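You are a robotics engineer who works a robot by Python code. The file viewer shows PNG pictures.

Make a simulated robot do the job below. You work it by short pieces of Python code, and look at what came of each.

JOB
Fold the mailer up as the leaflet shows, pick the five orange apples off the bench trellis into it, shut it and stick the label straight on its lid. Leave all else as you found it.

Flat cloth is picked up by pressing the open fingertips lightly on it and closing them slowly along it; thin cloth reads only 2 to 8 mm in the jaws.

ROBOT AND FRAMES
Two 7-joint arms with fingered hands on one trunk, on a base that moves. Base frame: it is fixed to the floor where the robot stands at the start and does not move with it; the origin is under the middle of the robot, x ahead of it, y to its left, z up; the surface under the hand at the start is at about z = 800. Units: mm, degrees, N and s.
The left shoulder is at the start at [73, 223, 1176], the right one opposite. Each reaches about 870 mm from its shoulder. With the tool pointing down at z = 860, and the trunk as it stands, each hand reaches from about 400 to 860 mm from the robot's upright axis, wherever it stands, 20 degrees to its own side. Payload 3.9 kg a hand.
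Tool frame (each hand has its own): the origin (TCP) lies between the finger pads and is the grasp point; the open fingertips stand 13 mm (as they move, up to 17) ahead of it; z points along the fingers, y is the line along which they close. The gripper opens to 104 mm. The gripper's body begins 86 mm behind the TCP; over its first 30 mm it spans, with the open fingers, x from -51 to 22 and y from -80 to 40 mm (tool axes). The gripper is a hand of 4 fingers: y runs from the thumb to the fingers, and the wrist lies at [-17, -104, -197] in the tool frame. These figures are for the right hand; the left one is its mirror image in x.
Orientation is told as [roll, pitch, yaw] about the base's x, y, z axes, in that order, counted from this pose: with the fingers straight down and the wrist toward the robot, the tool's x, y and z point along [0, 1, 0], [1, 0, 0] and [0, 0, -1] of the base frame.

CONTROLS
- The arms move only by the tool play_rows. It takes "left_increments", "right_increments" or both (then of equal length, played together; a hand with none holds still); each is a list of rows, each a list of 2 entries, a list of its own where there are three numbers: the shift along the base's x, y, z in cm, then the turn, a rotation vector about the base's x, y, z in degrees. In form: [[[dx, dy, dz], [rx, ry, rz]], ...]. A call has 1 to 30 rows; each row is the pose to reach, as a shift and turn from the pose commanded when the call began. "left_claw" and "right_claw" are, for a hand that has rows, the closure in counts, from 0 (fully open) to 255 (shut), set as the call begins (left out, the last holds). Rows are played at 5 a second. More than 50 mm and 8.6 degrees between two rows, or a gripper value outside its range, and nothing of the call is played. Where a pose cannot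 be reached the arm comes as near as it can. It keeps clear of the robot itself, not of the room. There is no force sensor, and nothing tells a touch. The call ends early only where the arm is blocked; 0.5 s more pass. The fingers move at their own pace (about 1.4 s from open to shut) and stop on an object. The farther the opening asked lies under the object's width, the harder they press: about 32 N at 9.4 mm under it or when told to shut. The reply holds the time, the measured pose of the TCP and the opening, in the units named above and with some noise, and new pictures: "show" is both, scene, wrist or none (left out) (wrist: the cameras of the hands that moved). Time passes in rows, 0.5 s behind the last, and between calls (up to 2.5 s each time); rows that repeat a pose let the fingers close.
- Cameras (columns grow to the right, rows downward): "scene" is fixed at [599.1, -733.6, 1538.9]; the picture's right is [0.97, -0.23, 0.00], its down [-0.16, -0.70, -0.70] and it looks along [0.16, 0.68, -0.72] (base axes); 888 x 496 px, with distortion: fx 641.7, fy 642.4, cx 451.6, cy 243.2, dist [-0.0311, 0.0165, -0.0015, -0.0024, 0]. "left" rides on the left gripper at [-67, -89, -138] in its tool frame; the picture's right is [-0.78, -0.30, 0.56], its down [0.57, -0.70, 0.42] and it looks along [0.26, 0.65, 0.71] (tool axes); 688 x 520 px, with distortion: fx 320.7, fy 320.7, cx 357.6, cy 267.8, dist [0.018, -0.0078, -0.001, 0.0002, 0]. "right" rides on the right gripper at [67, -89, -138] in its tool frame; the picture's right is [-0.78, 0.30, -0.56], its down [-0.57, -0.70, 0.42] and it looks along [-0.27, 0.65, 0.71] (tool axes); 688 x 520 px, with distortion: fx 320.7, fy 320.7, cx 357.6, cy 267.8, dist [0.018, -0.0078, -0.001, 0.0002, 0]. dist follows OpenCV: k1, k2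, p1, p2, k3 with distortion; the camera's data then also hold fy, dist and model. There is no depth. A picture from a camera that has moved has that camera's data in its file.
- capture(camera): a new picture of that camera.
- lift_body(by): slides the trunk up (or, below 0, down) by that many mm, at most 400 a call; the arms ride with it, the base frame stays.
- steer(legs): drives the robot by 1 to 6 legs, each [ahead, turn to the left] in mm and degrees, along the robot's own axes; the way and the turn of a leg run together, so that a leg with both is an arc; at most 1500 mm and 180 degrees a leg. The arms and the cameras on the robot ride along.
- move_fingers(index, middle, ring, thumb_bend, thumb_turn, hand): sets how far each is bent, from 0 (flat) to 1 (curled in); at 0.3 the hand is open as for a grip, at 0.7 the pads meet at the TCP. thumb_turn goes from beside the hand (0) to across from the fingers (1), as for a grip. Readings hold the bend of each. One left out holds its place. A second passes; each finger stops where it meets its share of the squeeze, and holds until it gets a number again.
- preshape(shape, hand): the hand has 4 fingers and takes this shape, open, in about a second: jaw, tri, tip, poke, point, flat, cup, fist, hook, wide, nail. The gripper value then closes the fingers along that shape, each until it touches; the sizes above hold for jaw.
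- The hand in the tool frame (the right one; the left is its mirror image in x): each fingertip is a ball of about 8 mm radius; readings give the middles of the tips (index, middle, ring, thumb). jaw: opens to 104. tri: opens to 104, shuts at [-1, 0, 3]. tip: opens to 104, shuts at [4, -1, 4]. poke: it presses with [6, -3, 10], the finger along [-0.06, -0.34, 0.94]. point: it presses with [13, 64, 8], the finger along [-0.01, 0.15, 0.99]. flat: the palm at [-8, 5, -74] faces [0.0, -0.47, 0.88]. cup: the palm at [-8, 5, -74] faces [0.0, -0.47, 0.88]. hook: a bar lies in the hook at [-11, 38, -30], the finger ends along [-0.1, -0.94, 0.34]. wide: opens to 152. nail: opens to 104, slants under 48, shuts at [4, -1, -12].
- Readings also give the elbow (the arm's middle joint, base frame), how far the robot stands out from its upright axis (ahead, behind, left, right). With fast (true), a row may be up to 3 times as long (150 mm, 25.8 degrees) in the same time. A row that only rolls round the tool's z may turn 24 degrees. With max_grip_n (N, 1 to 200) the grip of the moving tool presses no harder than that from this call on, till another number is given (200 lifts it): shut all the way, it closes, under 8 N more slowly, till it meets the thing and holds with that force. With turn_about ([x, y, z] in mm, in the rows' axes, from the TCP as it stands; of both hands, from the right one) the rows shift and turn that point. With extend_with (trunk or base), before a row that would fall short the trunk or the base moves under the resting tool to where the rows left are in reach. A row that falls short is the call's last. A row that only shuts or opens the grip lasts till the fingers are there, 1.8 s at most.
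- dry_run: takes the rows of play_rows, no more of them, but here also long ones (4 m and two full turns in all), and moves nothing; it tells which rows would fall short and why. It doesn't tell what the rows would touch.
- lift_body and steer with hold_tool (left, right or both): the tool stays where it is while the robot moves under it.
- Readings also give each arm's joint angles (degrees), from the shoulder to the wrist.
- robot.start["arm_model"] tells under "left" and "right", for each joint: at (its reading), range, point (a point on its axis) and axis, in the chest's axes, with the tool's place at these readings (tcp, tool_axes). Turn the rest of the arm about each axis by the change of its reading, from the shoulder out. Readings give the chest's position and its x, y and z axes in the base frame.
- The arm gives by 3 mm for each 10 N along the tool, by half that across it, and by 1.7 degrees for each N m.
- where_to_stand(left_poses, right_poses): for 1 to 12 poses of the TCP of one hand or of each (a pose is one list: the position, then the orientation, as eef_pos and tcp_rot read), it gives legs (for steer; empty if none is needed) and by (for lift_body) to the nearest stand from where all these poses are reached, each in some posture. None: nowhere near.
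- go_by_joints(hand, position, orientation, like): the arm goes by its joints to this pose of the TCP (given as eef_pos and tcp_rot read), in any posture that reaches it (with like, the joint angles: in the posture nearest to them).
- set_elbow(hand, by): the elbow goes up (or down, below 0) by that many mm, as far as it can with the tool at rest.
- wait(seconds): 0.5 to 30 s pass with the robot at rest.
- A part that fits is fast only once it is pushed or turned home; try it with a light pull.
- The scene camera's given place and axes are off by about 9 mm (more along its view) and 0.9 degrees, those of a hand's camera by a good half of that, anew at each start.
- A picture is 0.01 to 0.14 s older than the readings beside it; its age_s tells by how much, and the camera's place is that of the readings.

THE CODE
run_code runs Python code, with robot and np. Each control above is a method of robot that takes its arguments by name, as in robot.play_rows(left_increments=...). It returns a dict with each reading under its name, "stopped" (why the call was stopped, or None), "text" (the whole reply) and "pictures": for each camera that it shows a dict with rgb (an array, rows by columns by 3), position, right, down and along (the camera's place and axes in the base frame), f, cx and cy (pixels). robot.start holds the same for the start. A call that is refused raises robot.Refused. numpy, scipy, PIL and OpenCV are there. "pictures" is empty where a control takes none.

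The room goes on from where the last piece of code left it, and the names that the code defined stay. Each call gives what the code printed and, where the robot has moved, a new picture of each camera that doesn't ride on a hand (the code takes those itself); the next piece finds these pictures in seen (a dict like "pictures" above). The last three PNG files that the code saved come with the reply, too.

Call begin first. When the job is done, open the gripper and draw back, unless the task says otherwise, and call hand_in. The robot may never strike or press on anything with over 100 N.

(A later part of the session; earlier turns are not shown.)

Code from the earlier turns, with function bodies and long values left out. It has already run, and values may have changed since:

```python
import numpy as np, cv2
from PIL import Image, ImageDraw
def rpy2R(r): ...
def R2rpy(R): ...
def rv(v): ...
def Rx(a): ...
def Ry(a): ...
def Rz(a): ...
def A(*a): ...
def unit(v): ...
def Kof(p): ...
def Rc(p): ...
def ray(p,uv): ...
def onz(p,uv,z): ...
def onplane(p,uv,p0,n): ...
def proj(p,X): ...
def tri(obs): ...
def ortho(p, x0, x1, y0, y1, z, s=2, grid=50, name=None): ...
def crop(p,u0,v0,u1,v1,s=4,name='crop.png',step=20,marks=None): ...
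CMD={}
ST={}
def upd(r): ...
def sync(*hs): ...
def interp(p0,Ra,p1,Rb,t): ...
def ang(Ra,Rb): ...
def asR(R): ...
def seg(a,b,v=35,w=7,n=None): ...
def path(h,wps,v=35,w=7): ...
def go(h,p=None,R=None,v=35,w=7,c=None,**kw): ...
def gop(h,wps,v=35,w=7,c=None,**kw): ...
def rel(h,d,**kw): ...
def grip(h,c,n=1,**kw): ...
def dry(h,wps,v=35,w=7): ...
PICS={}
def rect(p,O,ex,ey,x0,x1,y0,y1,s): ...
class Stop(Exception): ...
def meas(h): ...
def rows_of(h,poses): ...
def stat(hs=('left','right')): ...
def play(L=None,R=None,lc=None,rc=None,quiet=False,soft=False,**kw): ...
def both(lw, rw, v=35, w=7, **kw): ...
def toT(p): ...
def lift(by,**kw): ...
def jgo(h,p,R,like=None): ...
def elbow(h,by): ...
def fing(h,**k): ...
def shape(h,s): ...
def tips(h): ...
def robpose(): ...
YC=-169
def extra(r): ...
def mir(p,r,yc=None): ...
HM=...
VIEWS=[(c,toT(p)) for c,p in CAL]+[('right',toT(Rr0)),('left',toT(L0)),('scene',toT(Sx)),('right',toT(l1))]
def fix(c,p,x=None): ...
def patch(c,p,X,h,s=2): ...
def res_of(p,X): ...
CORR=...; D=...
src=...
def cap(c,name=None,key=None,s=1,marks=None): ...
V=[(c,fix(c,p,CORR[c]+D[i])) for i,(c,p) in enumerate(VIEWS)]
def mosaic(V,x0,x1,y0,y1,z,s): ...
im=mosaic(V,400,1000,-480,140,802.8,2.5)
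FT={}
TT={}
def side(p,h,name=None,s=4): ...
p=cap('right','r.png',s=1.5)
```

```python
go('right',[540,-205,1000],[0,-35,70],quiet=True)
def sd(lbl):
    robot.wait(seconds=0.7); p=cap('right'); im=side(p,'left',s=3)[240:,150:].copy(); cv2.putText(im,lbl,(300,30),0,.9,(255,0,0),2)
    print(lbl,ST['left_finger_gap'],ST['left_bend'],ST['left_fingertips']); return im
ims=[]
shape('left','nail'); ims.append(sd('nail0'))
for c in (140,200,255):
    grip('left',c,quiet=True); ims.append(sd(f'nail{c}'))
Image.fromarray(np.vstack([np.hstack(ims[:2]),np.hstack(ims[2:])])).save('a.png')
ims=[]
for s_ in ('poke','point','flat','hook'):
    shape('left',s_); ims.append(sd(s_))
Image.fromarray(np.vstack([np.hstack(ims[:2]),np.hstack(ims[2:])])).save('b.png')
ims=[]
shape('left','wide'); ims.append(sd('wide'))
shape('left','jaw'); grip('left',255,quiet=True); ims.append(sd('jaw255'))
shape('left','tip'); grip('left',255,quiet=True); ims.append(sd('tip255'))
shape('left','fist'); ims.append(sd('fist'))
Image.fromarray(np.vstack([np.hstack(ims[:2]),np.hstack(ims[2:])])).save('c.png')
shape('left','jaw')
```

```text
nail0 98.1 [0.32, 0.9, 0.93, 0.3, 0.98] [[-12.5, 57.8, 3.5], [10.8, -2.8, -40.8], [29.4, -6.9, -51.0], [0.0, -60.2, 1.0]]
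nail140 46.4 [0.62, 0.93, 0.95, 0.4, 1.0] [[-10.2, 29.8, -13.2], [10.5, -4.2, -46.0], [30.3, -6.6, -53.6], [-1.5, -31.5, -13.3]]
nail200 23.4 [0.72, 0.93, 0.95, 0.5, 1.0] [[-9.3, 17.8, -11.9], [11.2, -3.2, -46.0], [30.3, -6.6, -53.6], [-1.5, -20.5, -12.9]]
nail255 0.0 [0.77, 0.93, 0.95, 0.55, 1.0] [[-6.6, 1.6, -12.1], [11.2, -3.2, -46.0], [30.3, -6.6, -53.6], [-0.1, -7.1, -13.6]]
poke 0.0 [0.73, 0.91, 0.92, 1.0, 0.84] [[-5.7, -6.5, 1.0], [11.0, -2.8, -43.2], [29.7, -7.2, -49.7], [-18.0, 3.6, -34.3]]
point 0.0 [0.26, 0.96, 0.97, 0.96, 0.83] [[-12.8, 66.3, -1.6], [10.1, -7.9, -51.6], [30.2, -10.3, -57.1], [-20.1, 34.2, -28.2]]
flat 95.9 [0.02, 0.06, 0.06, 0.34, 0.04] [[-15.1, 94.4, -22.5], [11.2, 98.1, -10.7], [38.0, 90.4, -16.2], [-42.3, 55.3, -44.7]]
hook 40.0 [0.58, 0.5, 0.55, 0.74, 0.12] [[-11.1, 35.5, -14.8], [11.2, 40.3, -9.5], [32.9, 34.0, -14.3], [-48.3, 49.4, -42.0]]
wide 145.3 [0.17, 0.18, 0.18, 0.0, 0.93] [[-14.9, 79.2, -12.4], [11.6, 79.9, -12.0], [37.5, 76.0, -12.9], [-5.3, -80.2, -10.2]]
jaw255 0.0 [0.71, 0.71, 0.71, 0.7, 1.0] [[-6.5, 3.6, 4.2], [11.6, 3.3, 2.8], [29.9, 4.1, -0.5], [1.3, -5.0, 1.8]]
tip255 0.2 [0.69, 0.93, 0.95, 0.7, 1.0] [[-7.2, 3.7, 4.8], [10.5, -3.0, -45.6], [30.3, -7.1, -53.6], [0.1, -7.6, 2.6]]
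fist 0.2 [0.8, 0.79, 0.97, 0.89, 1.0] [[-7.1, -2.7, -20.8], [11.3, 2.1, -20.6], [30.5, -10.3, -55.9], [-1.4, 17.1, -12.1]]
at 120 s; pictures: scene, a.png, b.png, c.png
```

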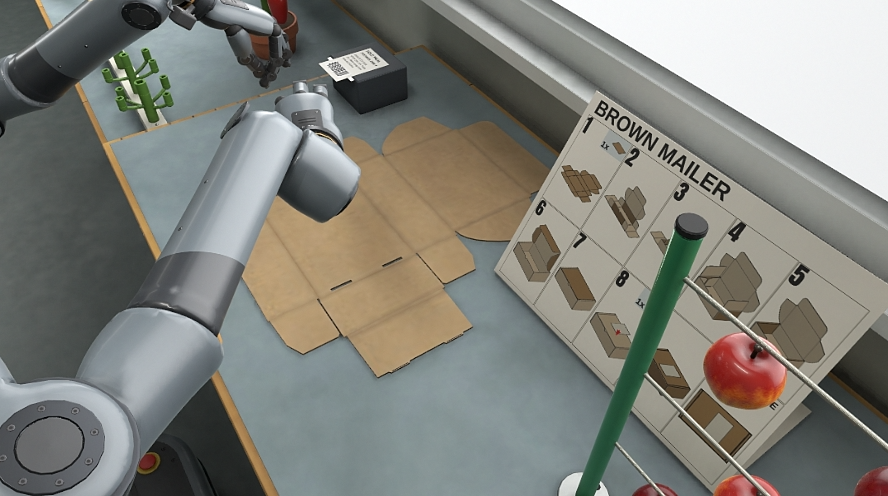

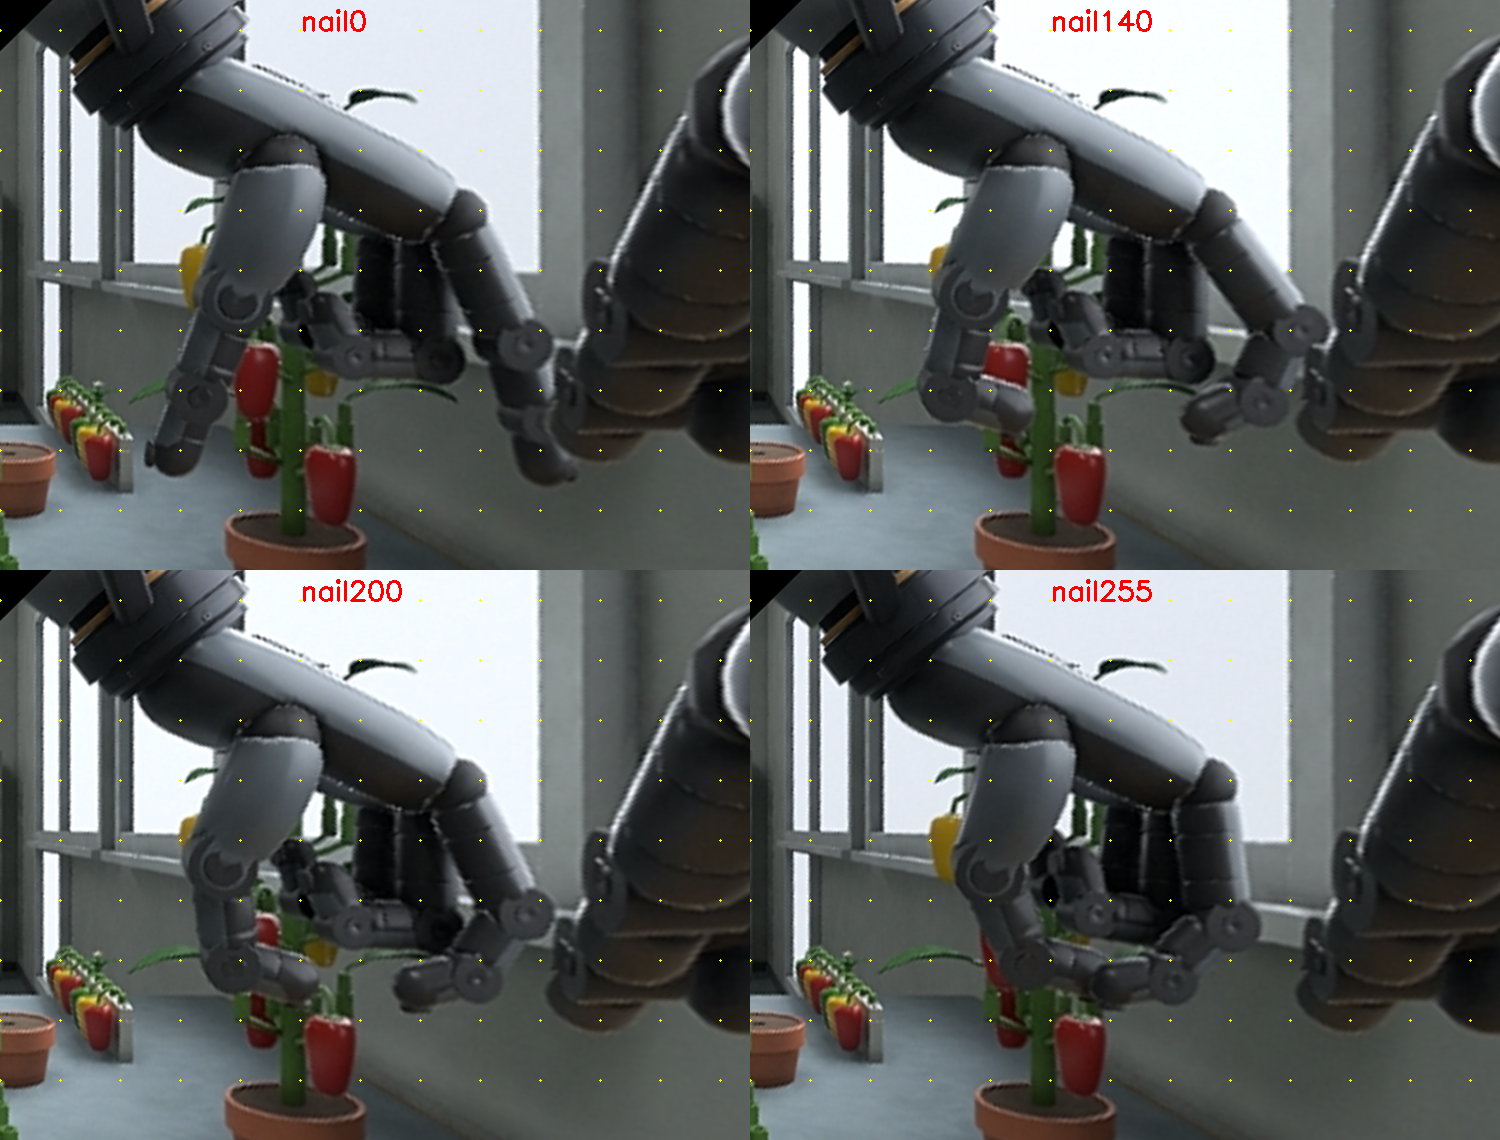

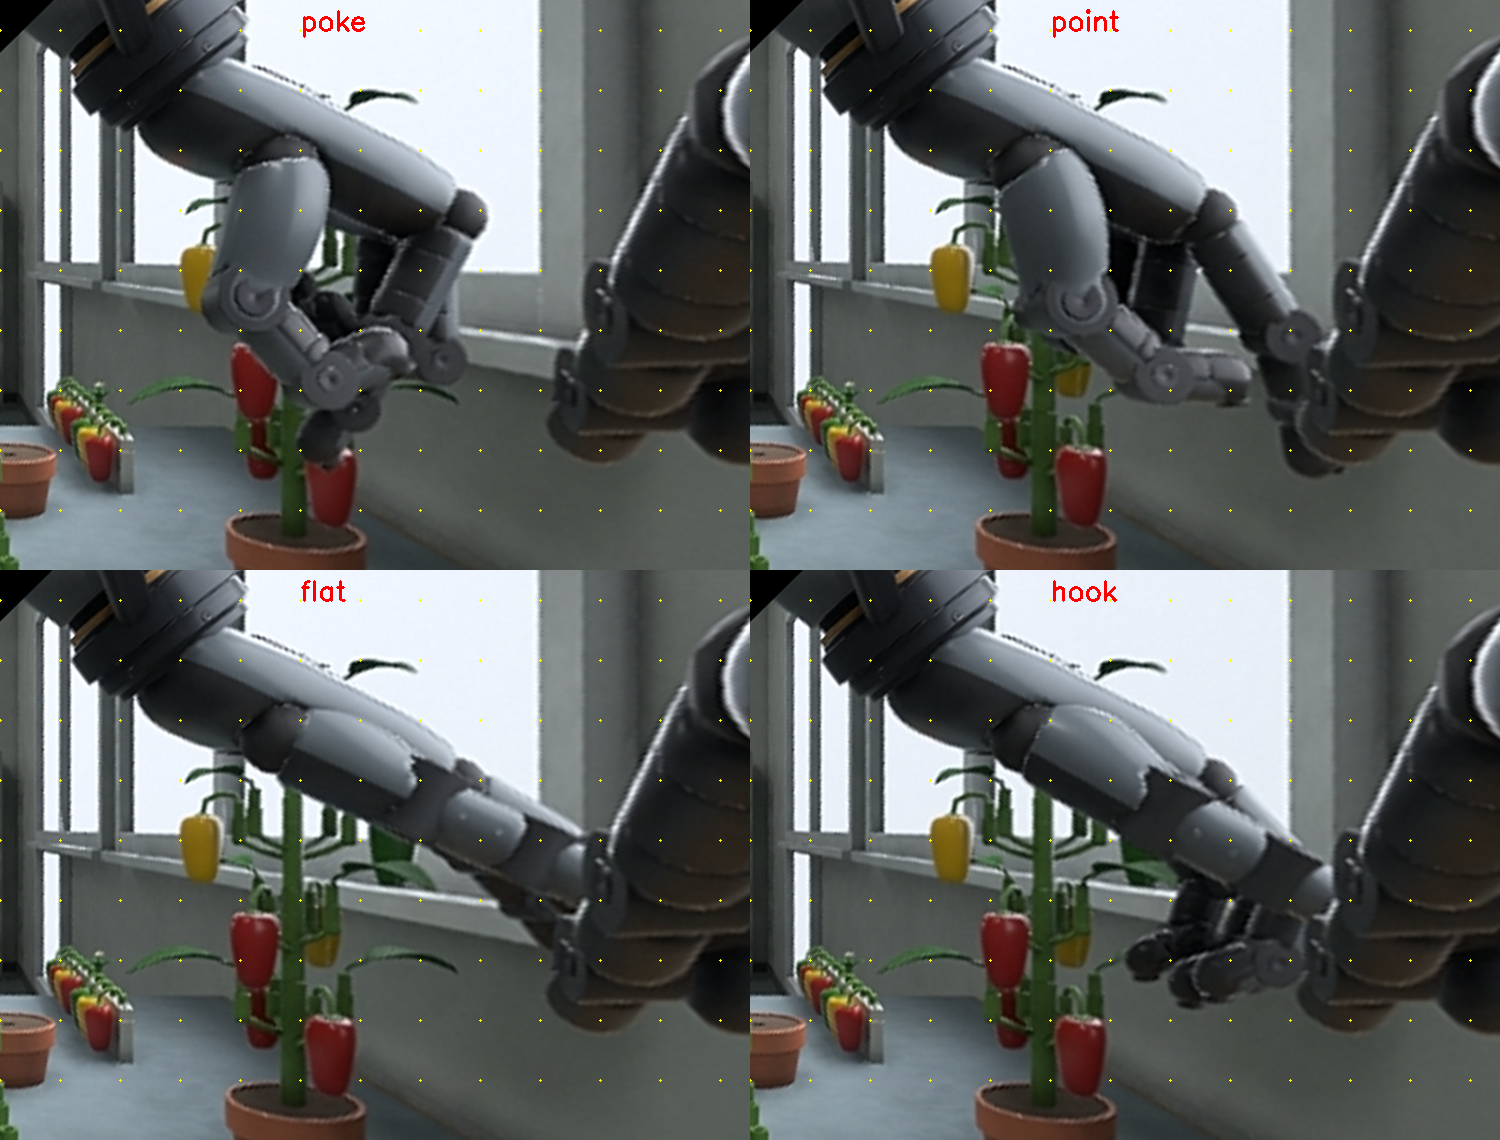

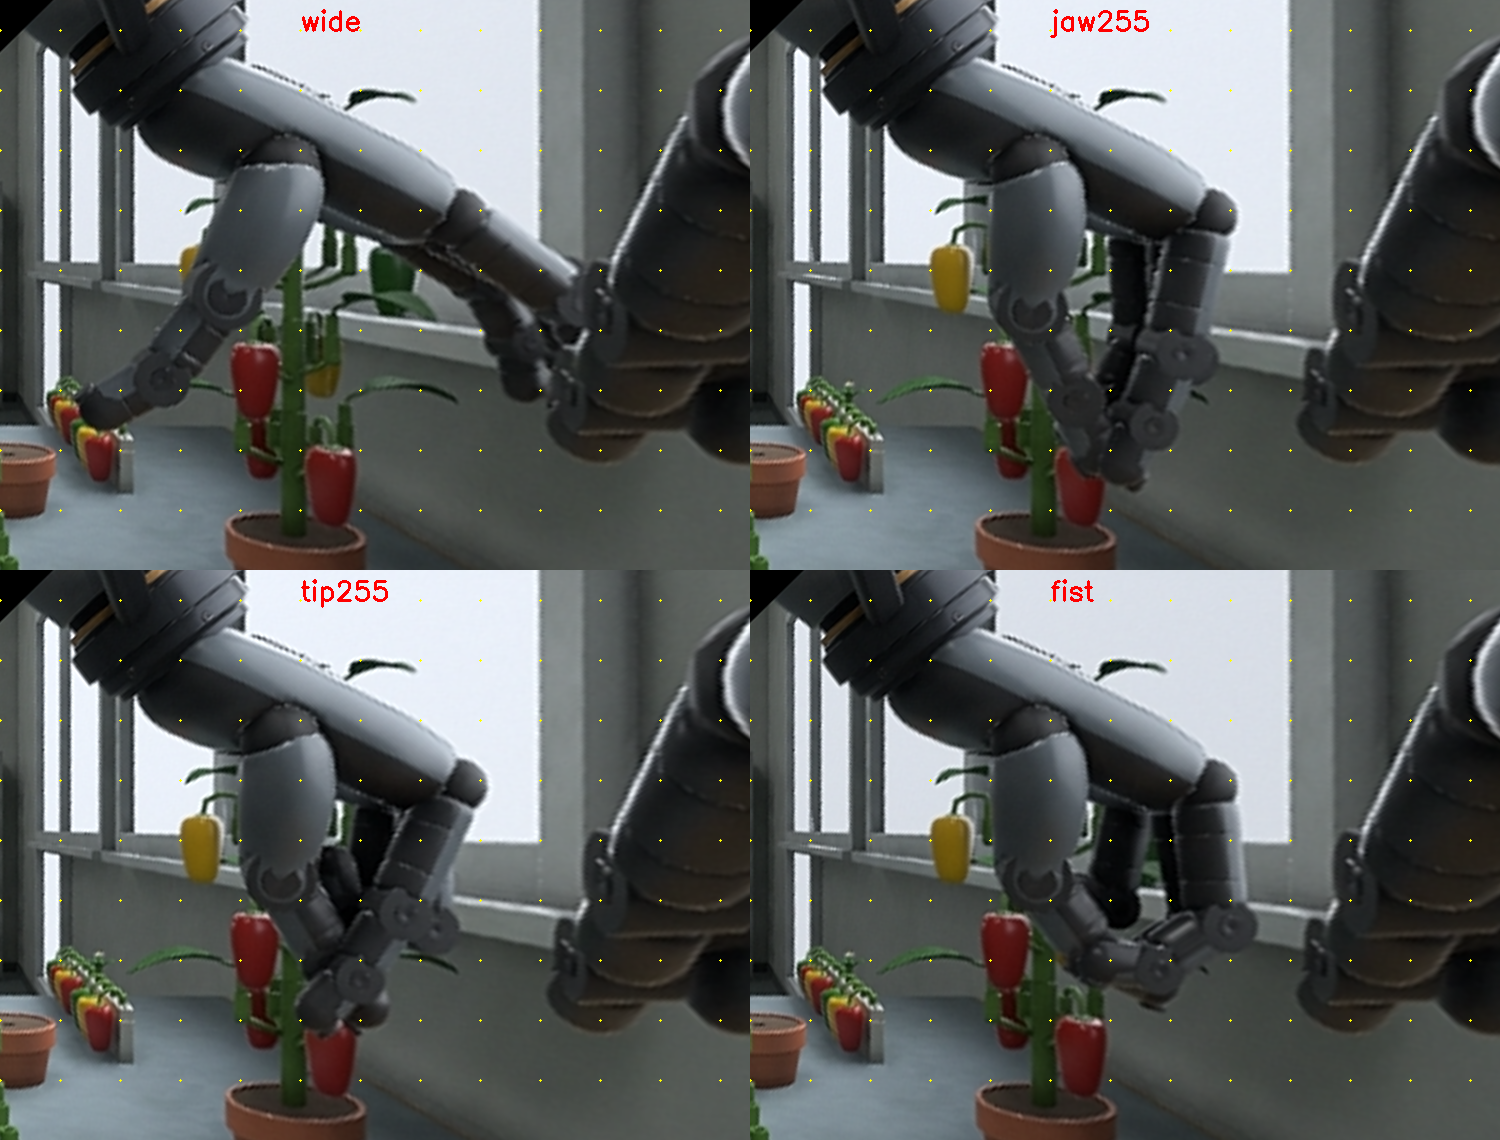

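```python
YC=-167.2
go('right',[480,-330,960],[0,0,0],quiet=True)
shape('left','jaw')
print(dry('left',[([615,-90,900],[0,0,-70]),([615,-90,812],[0,0,-70])]))
gop('left',[([615,-90,900],[0,0,-70]),([615,-90,825],[0,0,-70])])
def probe(h,p,R,zs):
    for z in zs:
        go(h,[p[0],p[1],z],R,quiet=True); 
        ps=[];ts=[]
        for k in range(3):
            upd(robot.capture(camera=h)); ps.append(meas(h)[0]); ts.append(tips(h))
        print(z,'tcp',np.mean(ps,0),'tipz',np.mean(ts,0)[:,2], 'rpy',R2rpy(meas(h)[1]))
probe('left',[615,-90],[0,0,-70],[820,818,816,815,814,813,812])
cap('left','l.png');
```

```text
every row is in reach
left fingertips at the last pose, as now bent (base frame): [[602.0, 123.0, 812.0], [620.0, 130.0, 819.0], [674.0, 103.0, 812.0], [616.0, 119.0, 816.0]]
  L p=[616.3 -90.6 824.4] rpy=[  0.   -0.2 -69.7] err=[ 1.3 -0.6 -0.6] aerr=0.4 gap=8.5 j=[33, 18, -29, 72, 57, -65, -46] elb=[259, 114, 1057] t=128.8
820 tcp [615.7 -90.2 819.8] tipz [820.1 827.  820.  824.2] rpy [ -0.   -0.1 -69.7]
818 tcp [615.7 -89.6 817.7] tipz [818.  824.9 818.  822.1] rpy [  0.   -0.2 -69.7]
816 tcp [615.3 -89.7 815.6] tipz [815.9 822.8 815.8 820. ] rpy [ -0.   -0.1 -69.7]
815 tcp [616.6 -89.8 814.5] tipz [814.8 821.7 814.6 818.9] rpy [  0.    0.  -69.7]
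814 tcp [615.5 -89.4 812.8] tipz [813.1 820.  812.9 817.2] rpy [  0.    0.  -69.7]
813 tcp [615.8 -89.2 812.9] tipz [813.2 820.1 813.  817.3] rpy [  0.    0.  -69.6]
812 tcp [616.9 -89.4 810.7] tipz [811.  817.9 810.8 815.1] rpy [  0.    0.  -69.6]
at 134 s; pictures: scene, l.png
```

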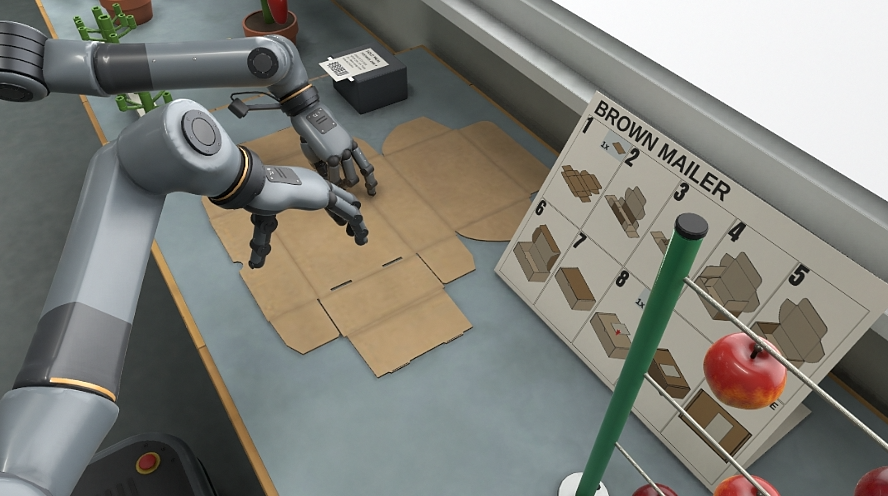

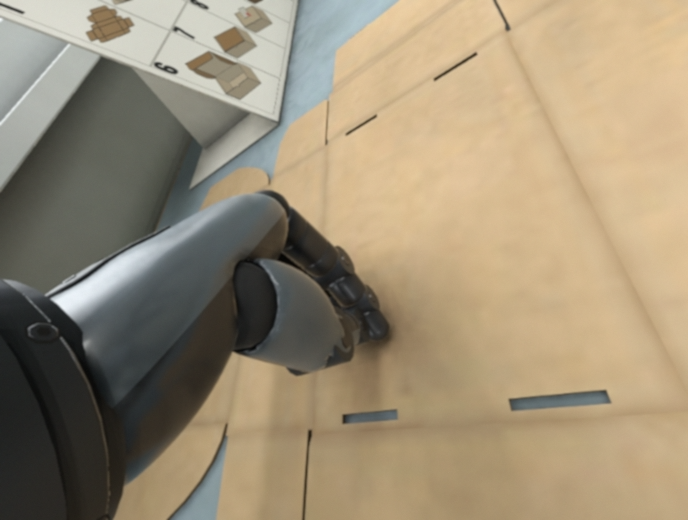

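```python
go('left',[615,-90,880],quiet=True)
print(ST['left_shape'],ST['left_bend'],ST['left_fingertips'])
fing('left',index=0.9,middle=0.9,thumb_bend=0.2,thumb_turn=0.6); robot.wait(seconds=1)
upd(robot.wait(seconds=0.5)); print(ST['left_bend'],ST['left_fingertips'])
shape('left','jaw'); upd(robot.wait(seconds=1)); print(ST['left_bend'],ST['left_fingertips'],ST['left_finger_gap'])
```

```text
jaw [0.74, 0.74, 0.3, 0.84, 1.0] [[-6.8, -2.3, -0.3], [10.9, 5.1, -7.2], [34.8, 58.5, -0.1], [1.4, 10.6, -4.4]]
[0.78, 0.78, 0.3, 0.79, 1.0] [[-6.5, -10.1, -8.2], [11.3, -5.4, -10.5], [34.8, 58.5, -0.1], [0.5, 4.5, -3.9]]
[0.73, 0.74, 0.3, 0.83, 1.0] [[-6.9, -2.3, 0.6], [11.4, 3.0, -5.1], [35.5, 59.4, 0.9], [0.6, 9.3, -3.3]] 7.1
at 142 s; pictures: scene
```

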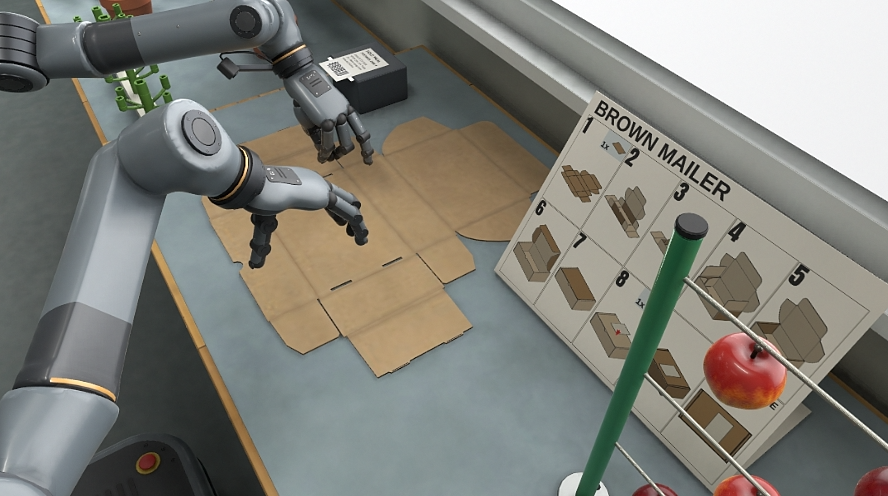

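```python
both([([560,-20,1000],[0,0,0])],[([540,-205,1000],[0,-35,70])],quiet=True)
p=cap('right','r.png',s=2); side(p,'left','a.png'); cap('left','l.png',s=1.5);
```

```text
at 149 s; pictures: scene, r.png, a.png, l.png
```

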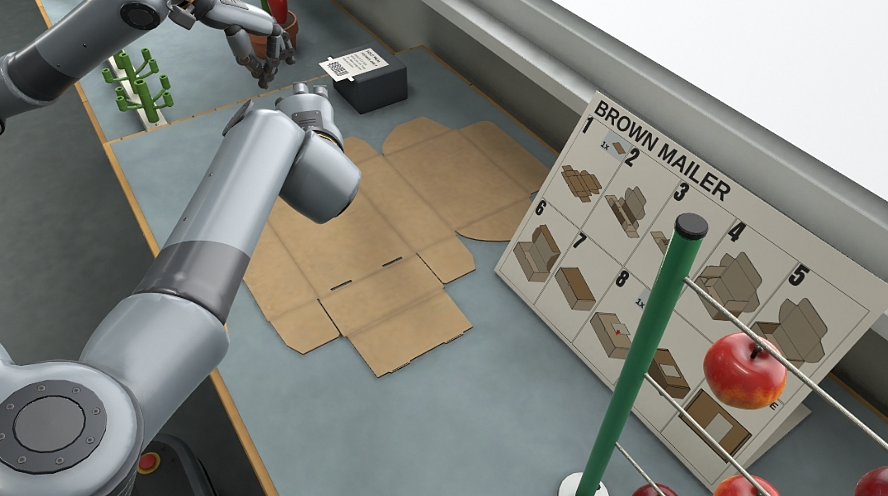

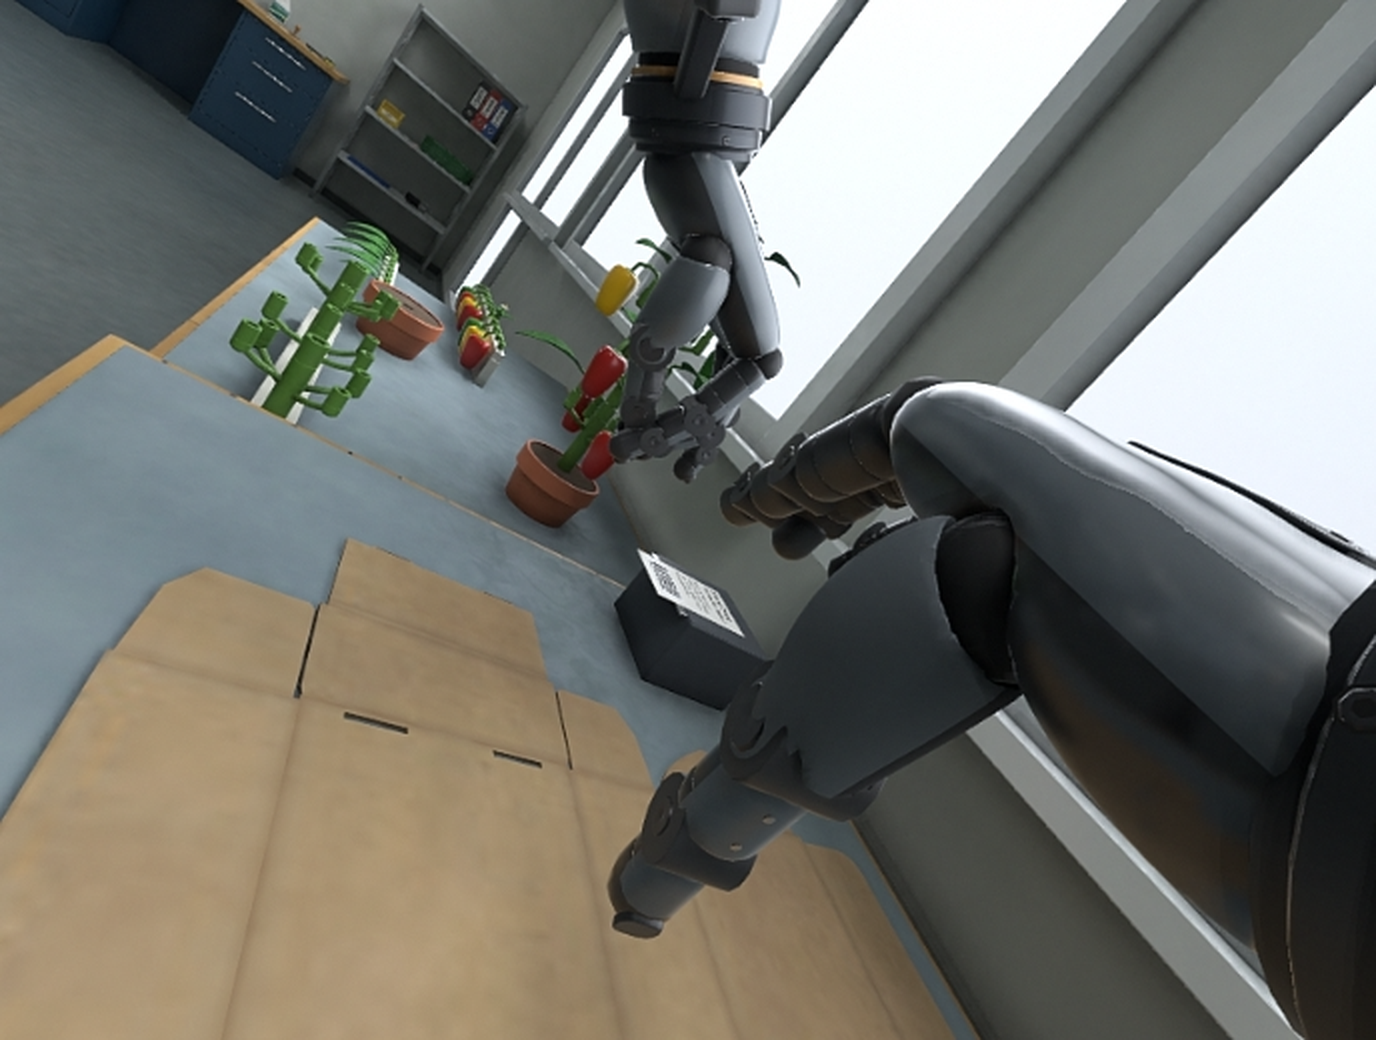

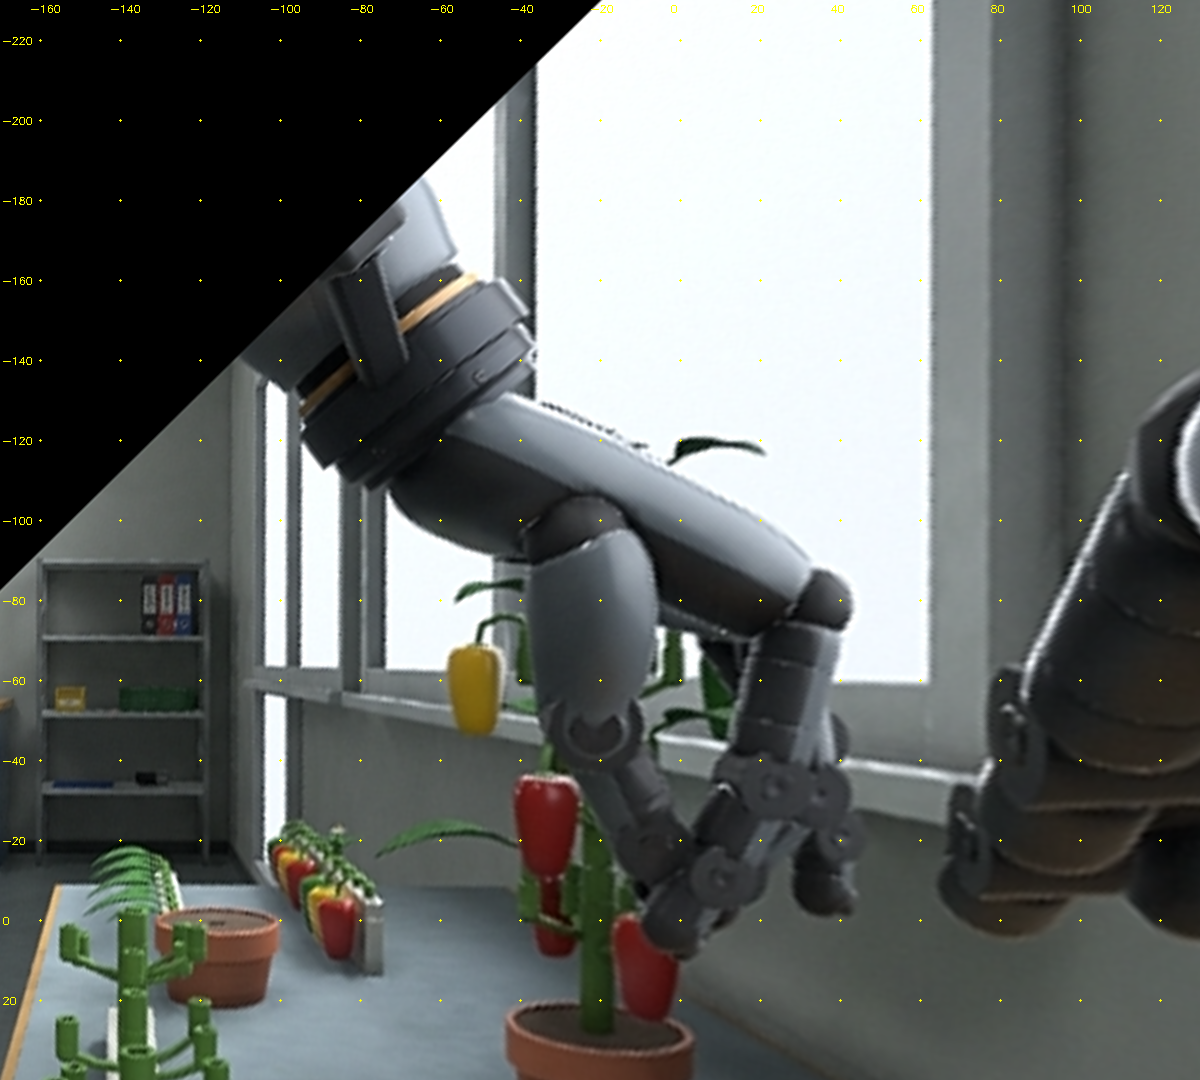

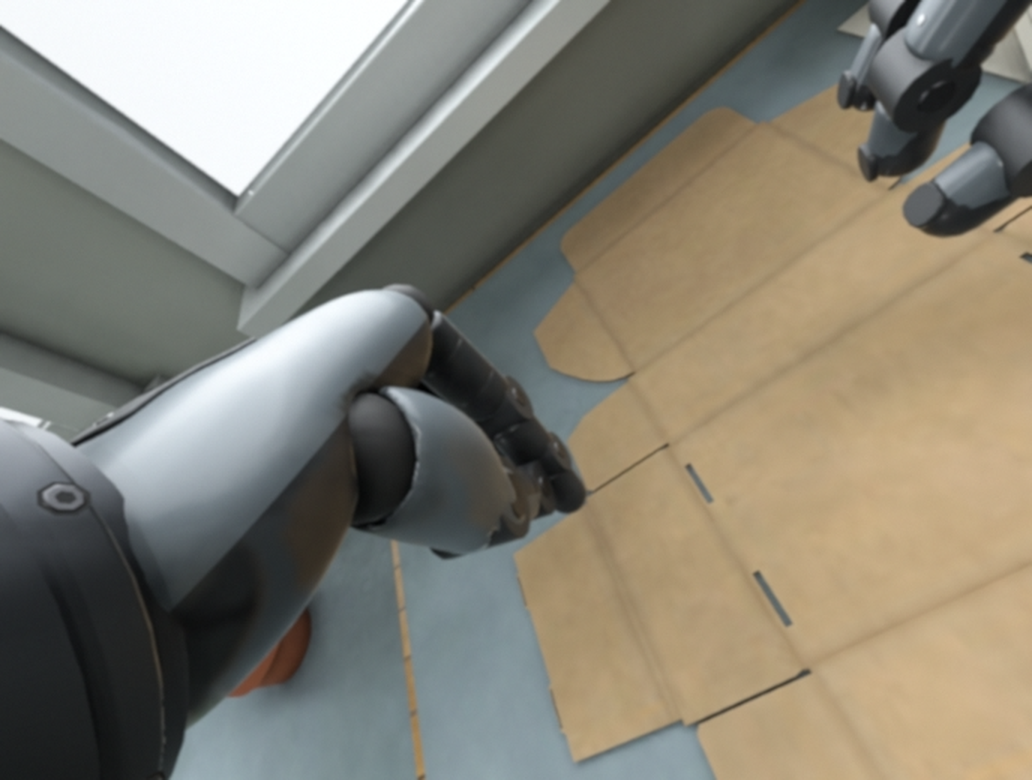

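```python
def fs(h,w=1.0,**k):
    fing(h,**k); upd(robot.wait(seconds=w)); print(k,ST[h+'_bend'],ST[h+'_fingertips'])
fs('left',index=0,middle=0,thumb_bend=1.0,thumb_turn=1.0)
```

```text
{'index': 0, 'middle': 0, 'thumb_bend': 1.0, 'thumb_turn': 1.0} [0.73, 0.74, 0.3, 0.83, 1.0] [[-7.0, 0.5, 0.0], [10.0, 8.5, -10.1], [35.5, 59.4, 0.9], [0.8, 14.1, -7.4]]
at 153 s; pictures: scene
```

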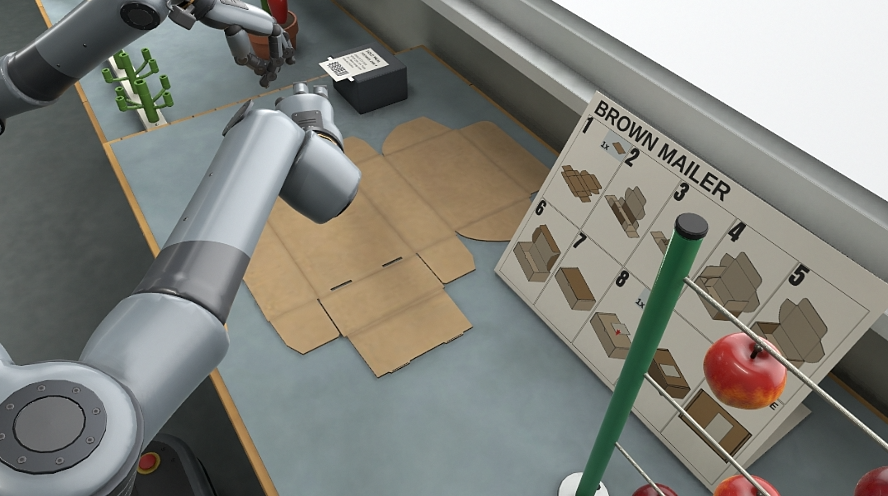

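```python
def sh(h,s,w=1.0):
    shape(h,s); upd(robot.wait(seconds=w)); print(s,ST[h+'_bend'],ST[h+'_fingertips'])
sh('left','flat',2)
if ST['left_bend'][0]>0.4:
    sh('left','fist',1.5)
    sh('left','point',1.5)
```

```text
flat [0.02, 0.0, 0.0, 0.7, 0.0] [[-16.0, 92.5, -18.7], [11.2, 105.9, -18.4], [38.9, 96.2, -23.6], [-41.5, 56.1, -47.2]]
at 156 s; pictures: scene
```

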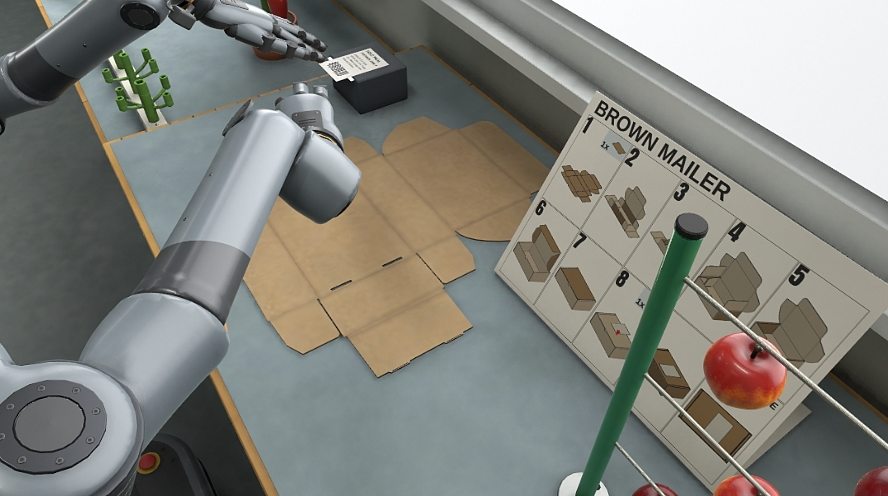

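```python
go('right',[480,-330,960],[0,0,0],quiet=True)
sh('left','jaw',1.5)
gop('left',[([610,-110,900],[0,0,-70]),([610,-110,825],[0,0,-70])])
probe('left',[610,-110],[0,0,-70],[818,816,815,814,813,812,811])
cap('left','l.png');
```

```text
jaw [0.31, 0.3, 0.3, 0.29, 0.97] [[-12.6, 55.9, 2.3], [11.8, 59.0, 4.2], [34.8, 59.7, 0.1], [0.4, -59.4, 0.6]]
  L p=[ 610.3 -108.6  823.5] rpy=[  0.2   0.2 -69.6] err=[ 0.3  1.4 -1.5] aerr=0.5 gap=102.8 j=[33, 17, -31, 73, 56, -64, -44] elb=[257, 114, 1056] t=165.4
818 tcp [ 609.8 -109.6  818.1] tipz [815.6 813.7 817.9 817.7] rpy [  0.2   0.2 -69.6]
816 tcp [ 609.9 -109.7  816.3] tipz [813.8 811.9 816.1 815.9] rpy [  0.2   0.2 -69.6]
815 tcp [ 609.3 -110.1  815.5] tipz [813.1 811.4 815.6 814.9] rpy [  0.3   0.  -69.8]
814 tcp [ 609.2 -110.4  815.4] tipz [813.1 811.4 815.6 814.7] rpy [  0.4  -0.1 -69.4]
813 tcp [ 610.4 -110.8  814.7] tipz [812.7 810.6 815.3 813.7] rpy [  0.4  -0.4 -69.8]
812 tcp [ 610.4 -110.8  814.4] tipz [812.4 810.4 815.  813.4] rpy [  0.4  -0.4 -69.7]
811 tcp [ 610.4 -110.8  814.3] tipz [812.4 811.1 815.  813.2] rpy [  0.4  -0.5 -69.7]
at 170 s; pictures: scene, l.png
```

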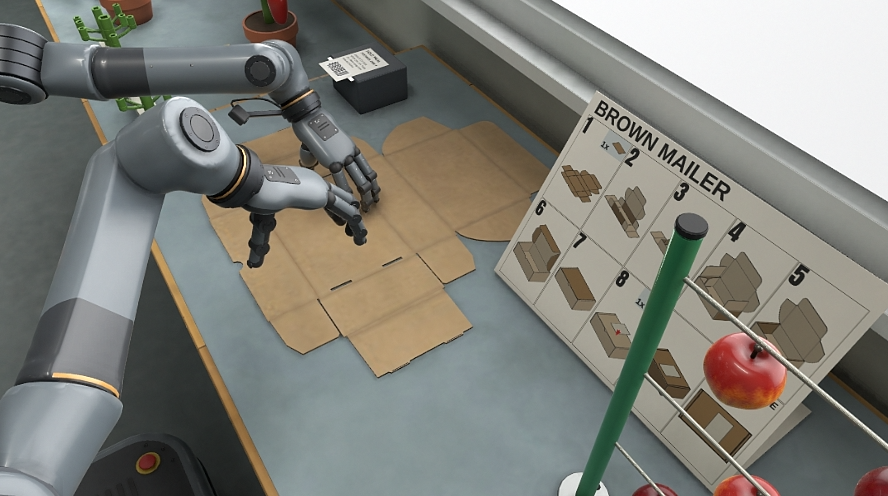

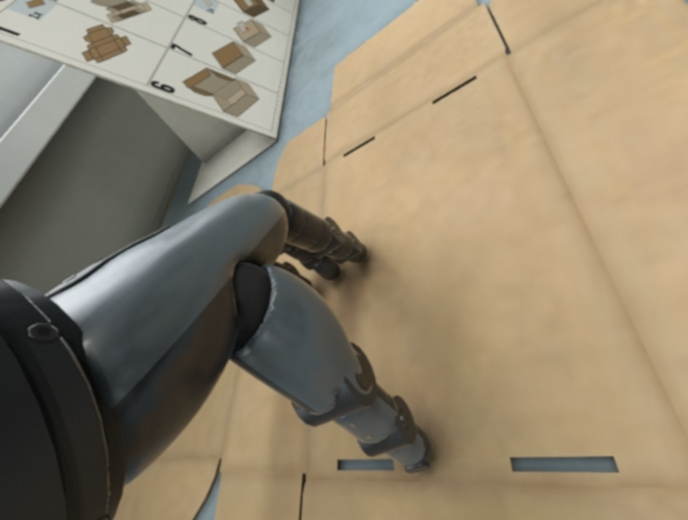

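```python
sh('right','nail',1.5); grip('right',140,quiet=True); upd(robot.wait(seconds=1)); print(ST['right_fingertips'])
fs('right',index=0.0)
def at(pt_world,R,pt_tool): R=asR(R); return (np.array(pt_world,float)-R@np.array(pt_tool,float),R)
TH_R=np.array(ST['right_fingertips'][3]); print(TH_R)
Rn=[0,-3,0]
gop('right',[at([398,-250,860],Rn,TH_R),at([398,-250,820],Rn,TH_R)])
def probe2(h,xy,R,pt,zs,k=3):
    for z in zs:
        go(h,*at([xy[0],xy[1],z],R,pt),quiet=True)
        ps=[];ts=[]
        for i in range(3):
            upd(robot.capture(camera=h)); ps.append(meas(h)[0]-CMD[h][0]); ts.append(tips(h)[k])
        print(z,'err',np.mean(ps,0),'tip',np.mean(ts,0),'tool',ST[h+'_fingertips'][k])
probe2('right',[398,-250],Rn,TH_R,[814,812,811,810,809,808])
cap('right','r.png',s=1.5);
```

```text
nail [0.31, 0.93, 0.95, 0.36, 0.98] [[11.5, 58.1, 3.3], [-10.9, -4.6, -45.5], [-29.4, -6.8, -54.3], [0.2, -60.2, 1.3]]
[[10.8, 29.2, -12.0], [-11.2, -4.1, -45.6], [-29.4, -6.8, -54.3], [-0.3, -32.6, -12.8]]
{'index': 0.0} [0.11, 0.93, 0.95, 0.4, 1.0] [[15.0, 85.1, -17.3], [-11.2, -4.1, -45.6], [-29.4, -6.8, -54.3], [-0.3, -32.6, -12.8]]
[ -0.3 -32.6 -12.8]
  R p=[ 431.1 -249.1  810. ] rpy=[-0.2 -3.  -0.2] err=[-0.1  0.6  1.1] aerr=0.3 gap=113.8 j=[6, 38, -61, 114, -16, -68, 75] elb=[119, -547, 1037] t=180.0
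814 err [ 1.1 -0.5  1.5] tip [ 399.1 -250.4  815.5] tool [-0.3, -32.6, -12.8]
812 err [ 0.7 -0.6  0.5] tip [ 398.7 -250.5  812.5] tool [-0.3, -32.6, -12.8]
811 err [1.2 0.2 0.8] tip [ 399.2 -249.6  811.8] tool [-0.3, -32.6, -12.8]
810 err [ 0.9 -0.8  1.6] tip [ 398.9 -250.7  811.6] tool [-0.3, -32.6, -12.8]
809 err [1.3 0.5 0.7] tip [ 399.3 -249.3  809.7] tool [-0.3, -32.6, -12.8]
808 err [ 1.2 -0.1  2.1] tip [ 399.2 -249.9  810.1] tool [-0.3, -32.6, -12.8]
at 183 s; pictures: scene, r.png
```

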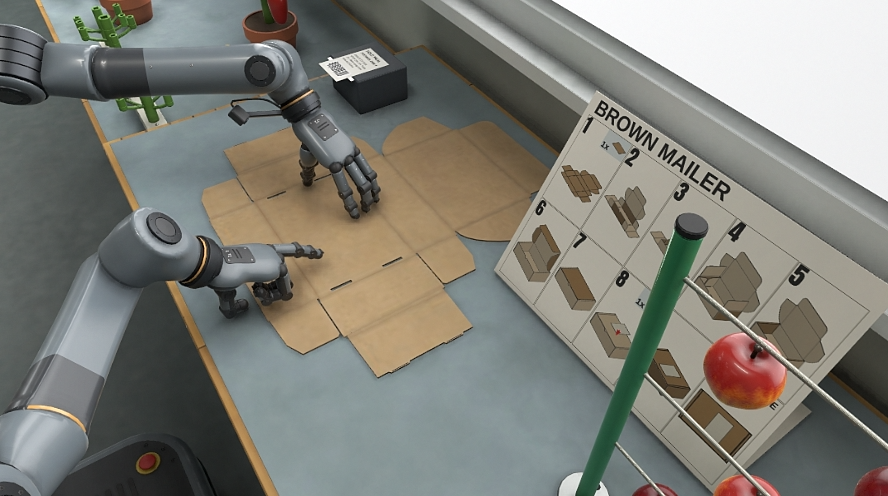

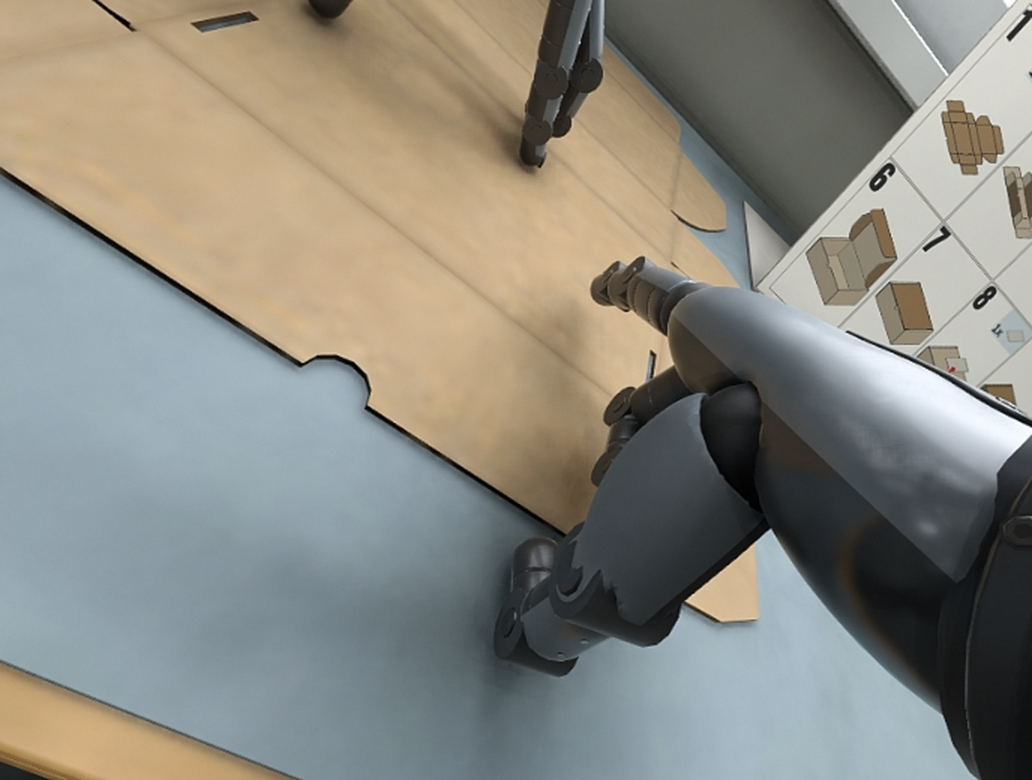

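```python
probe2('right',[398,-250],Rn,TH_R,[807,806])
for x in (406,412,416,420,424):
    go('right',*at([x,-250,806.5],Rn,TH_R),v=3,quiet=True); print(x,meas('right')[0]-CMD['right'][0],tips('right')[3],ST['right_fingertips'][3])
cap('right','r.png',s=1.5);
```

```text
807 err [ 0.5 -0.2  1.9] tip [ 398.5 -250.1  808.9] tool [-0.3, -32.6, -12.8]
806 err [1.  0.5 2.2] tip [ 399.  -249.3  808.2] tool [-0.3, -32.6, -12.8]
406 [0.1 0.2 1.5] [ 406.7 -248.5  808. ] [0.8, -32.1, -12.7]
412 [ 0.7 -0.2  2.2] [ 413.2 -248.9  808.7] [0.8, -32.1, -12.7]
416 [-0.7 -0.2  3.2] [ 414.8 -249.7  810. ] [0.0, -33.1, -13.1]
420 [-1.3  0.7  2.9] [ 418.2 -248.8  809.7] [0.0, -33.1, -13.1]
424 [-0.1  0.3  3.5] [ 423.4 -249.2  810.3] [0.0, -33.1, -13.1]
at 188 s; pictures: scene, r.png
```

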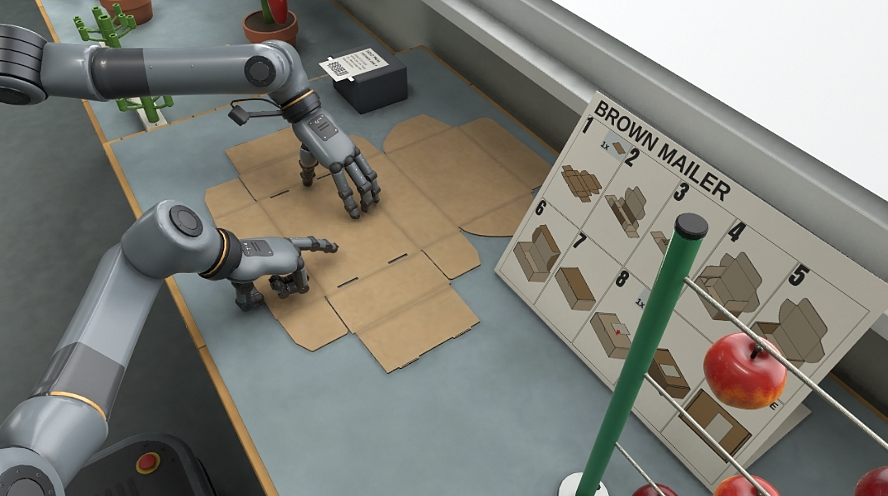

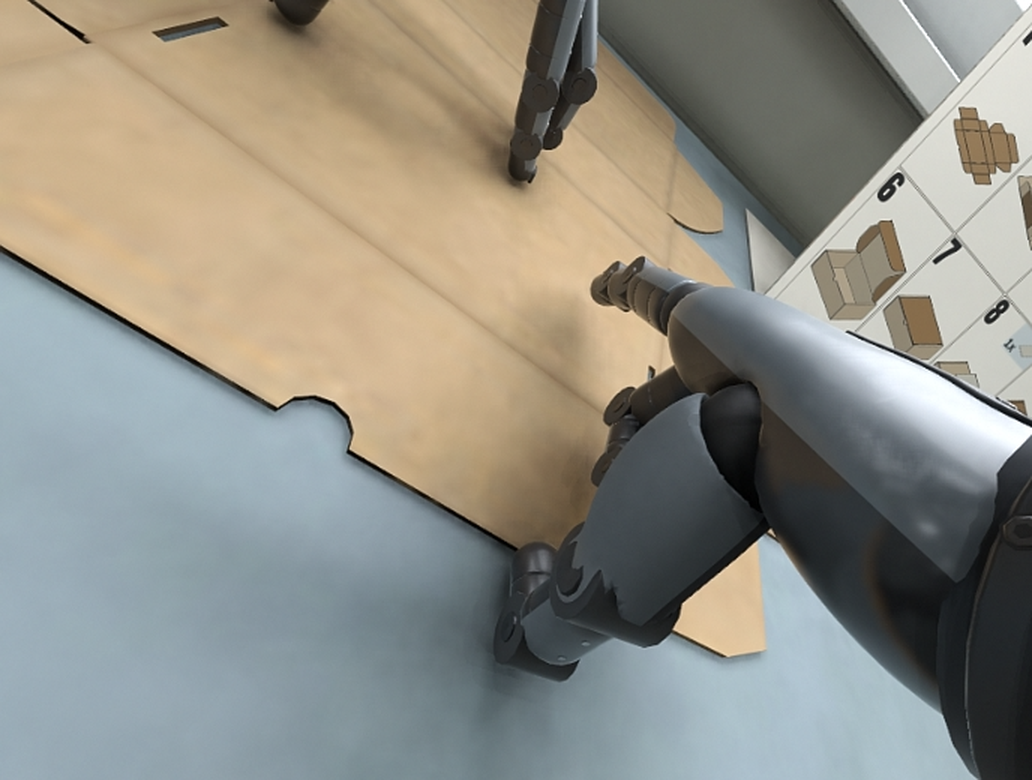

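```python
go('right',*at([398,-250,814],Rn,TH_R),quiet=True)
probe2('right',[398,-250],Rn,TH_R,[810,808,806,805,804,803,802])
go('right',*at([398,-250,860],Rn,TH_R),quiet=True)
go('left',[610,-110,900],quiet=True)
sh('left','nail',1.5); grip('left',140,quiet=True)
sh('right','point',1.0)
print(dry('left',[([600,-130,1000],[0,0,0])]))
```

```text
810 err [ 0.5 -0.7  1.2] tip [ 399.1 -250.6  810.7] tool [-0.3, -32.0, -12.3]
808 err [0.9 0.1 1.2] tip [ 399.5 -249.8  808.7] tool [-0.3, -32.0, -12.3]
806 err [-0.4  1.3  3.1] tip [ 398.2 -248.6  808.6] tool [-0.3, -32.0, -12.3]
805 err [-0.3  1.2  4. ] tip [ 398.3 -248.6  808.5] tool [-0.3, -32.0, -12.3]
804 err [-0.4  1.3  4.9] tip [ 398.2 -248.6  808.5] tool [-0.3, -32.0, -12.3]
803 err [-0.6  1.4  5.8] tip [ 398.1 -248.5  808.4] tool [-0.3, -32.0, -12.3]
802 err [-0.6  1.4  6.7] tip [ 398.1 -248.5  808.4] tool [-0.3, -32.0, -12.3]
nail [0.31, 0.93, 0.95, 0.3, 0.97] [[-12.6, 58.0, 3.1], [10.9, -3.2, -45.7], [29.7, -6.9, -53.4], [0.4, -59.4, 0.6]]
point [0.29, 1.0, 1.0, 1.0, 0.87] [[13.0, 63.1, -0.2], [-11.0, -6.6, -56.3], [-30.0, -9.5, -60.7], [18.5, 30.3, -25.6]]
every row is in reach
left fingertips at the last pose, as now bent (base frame): [[640.0, 84.0, 1012.0], [602.0, 92.0, 1045.0], [592.0, 109.0, 1054.0], [579.0, 71.0, 1013.0]]
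at 201 s; pictures: scene
```

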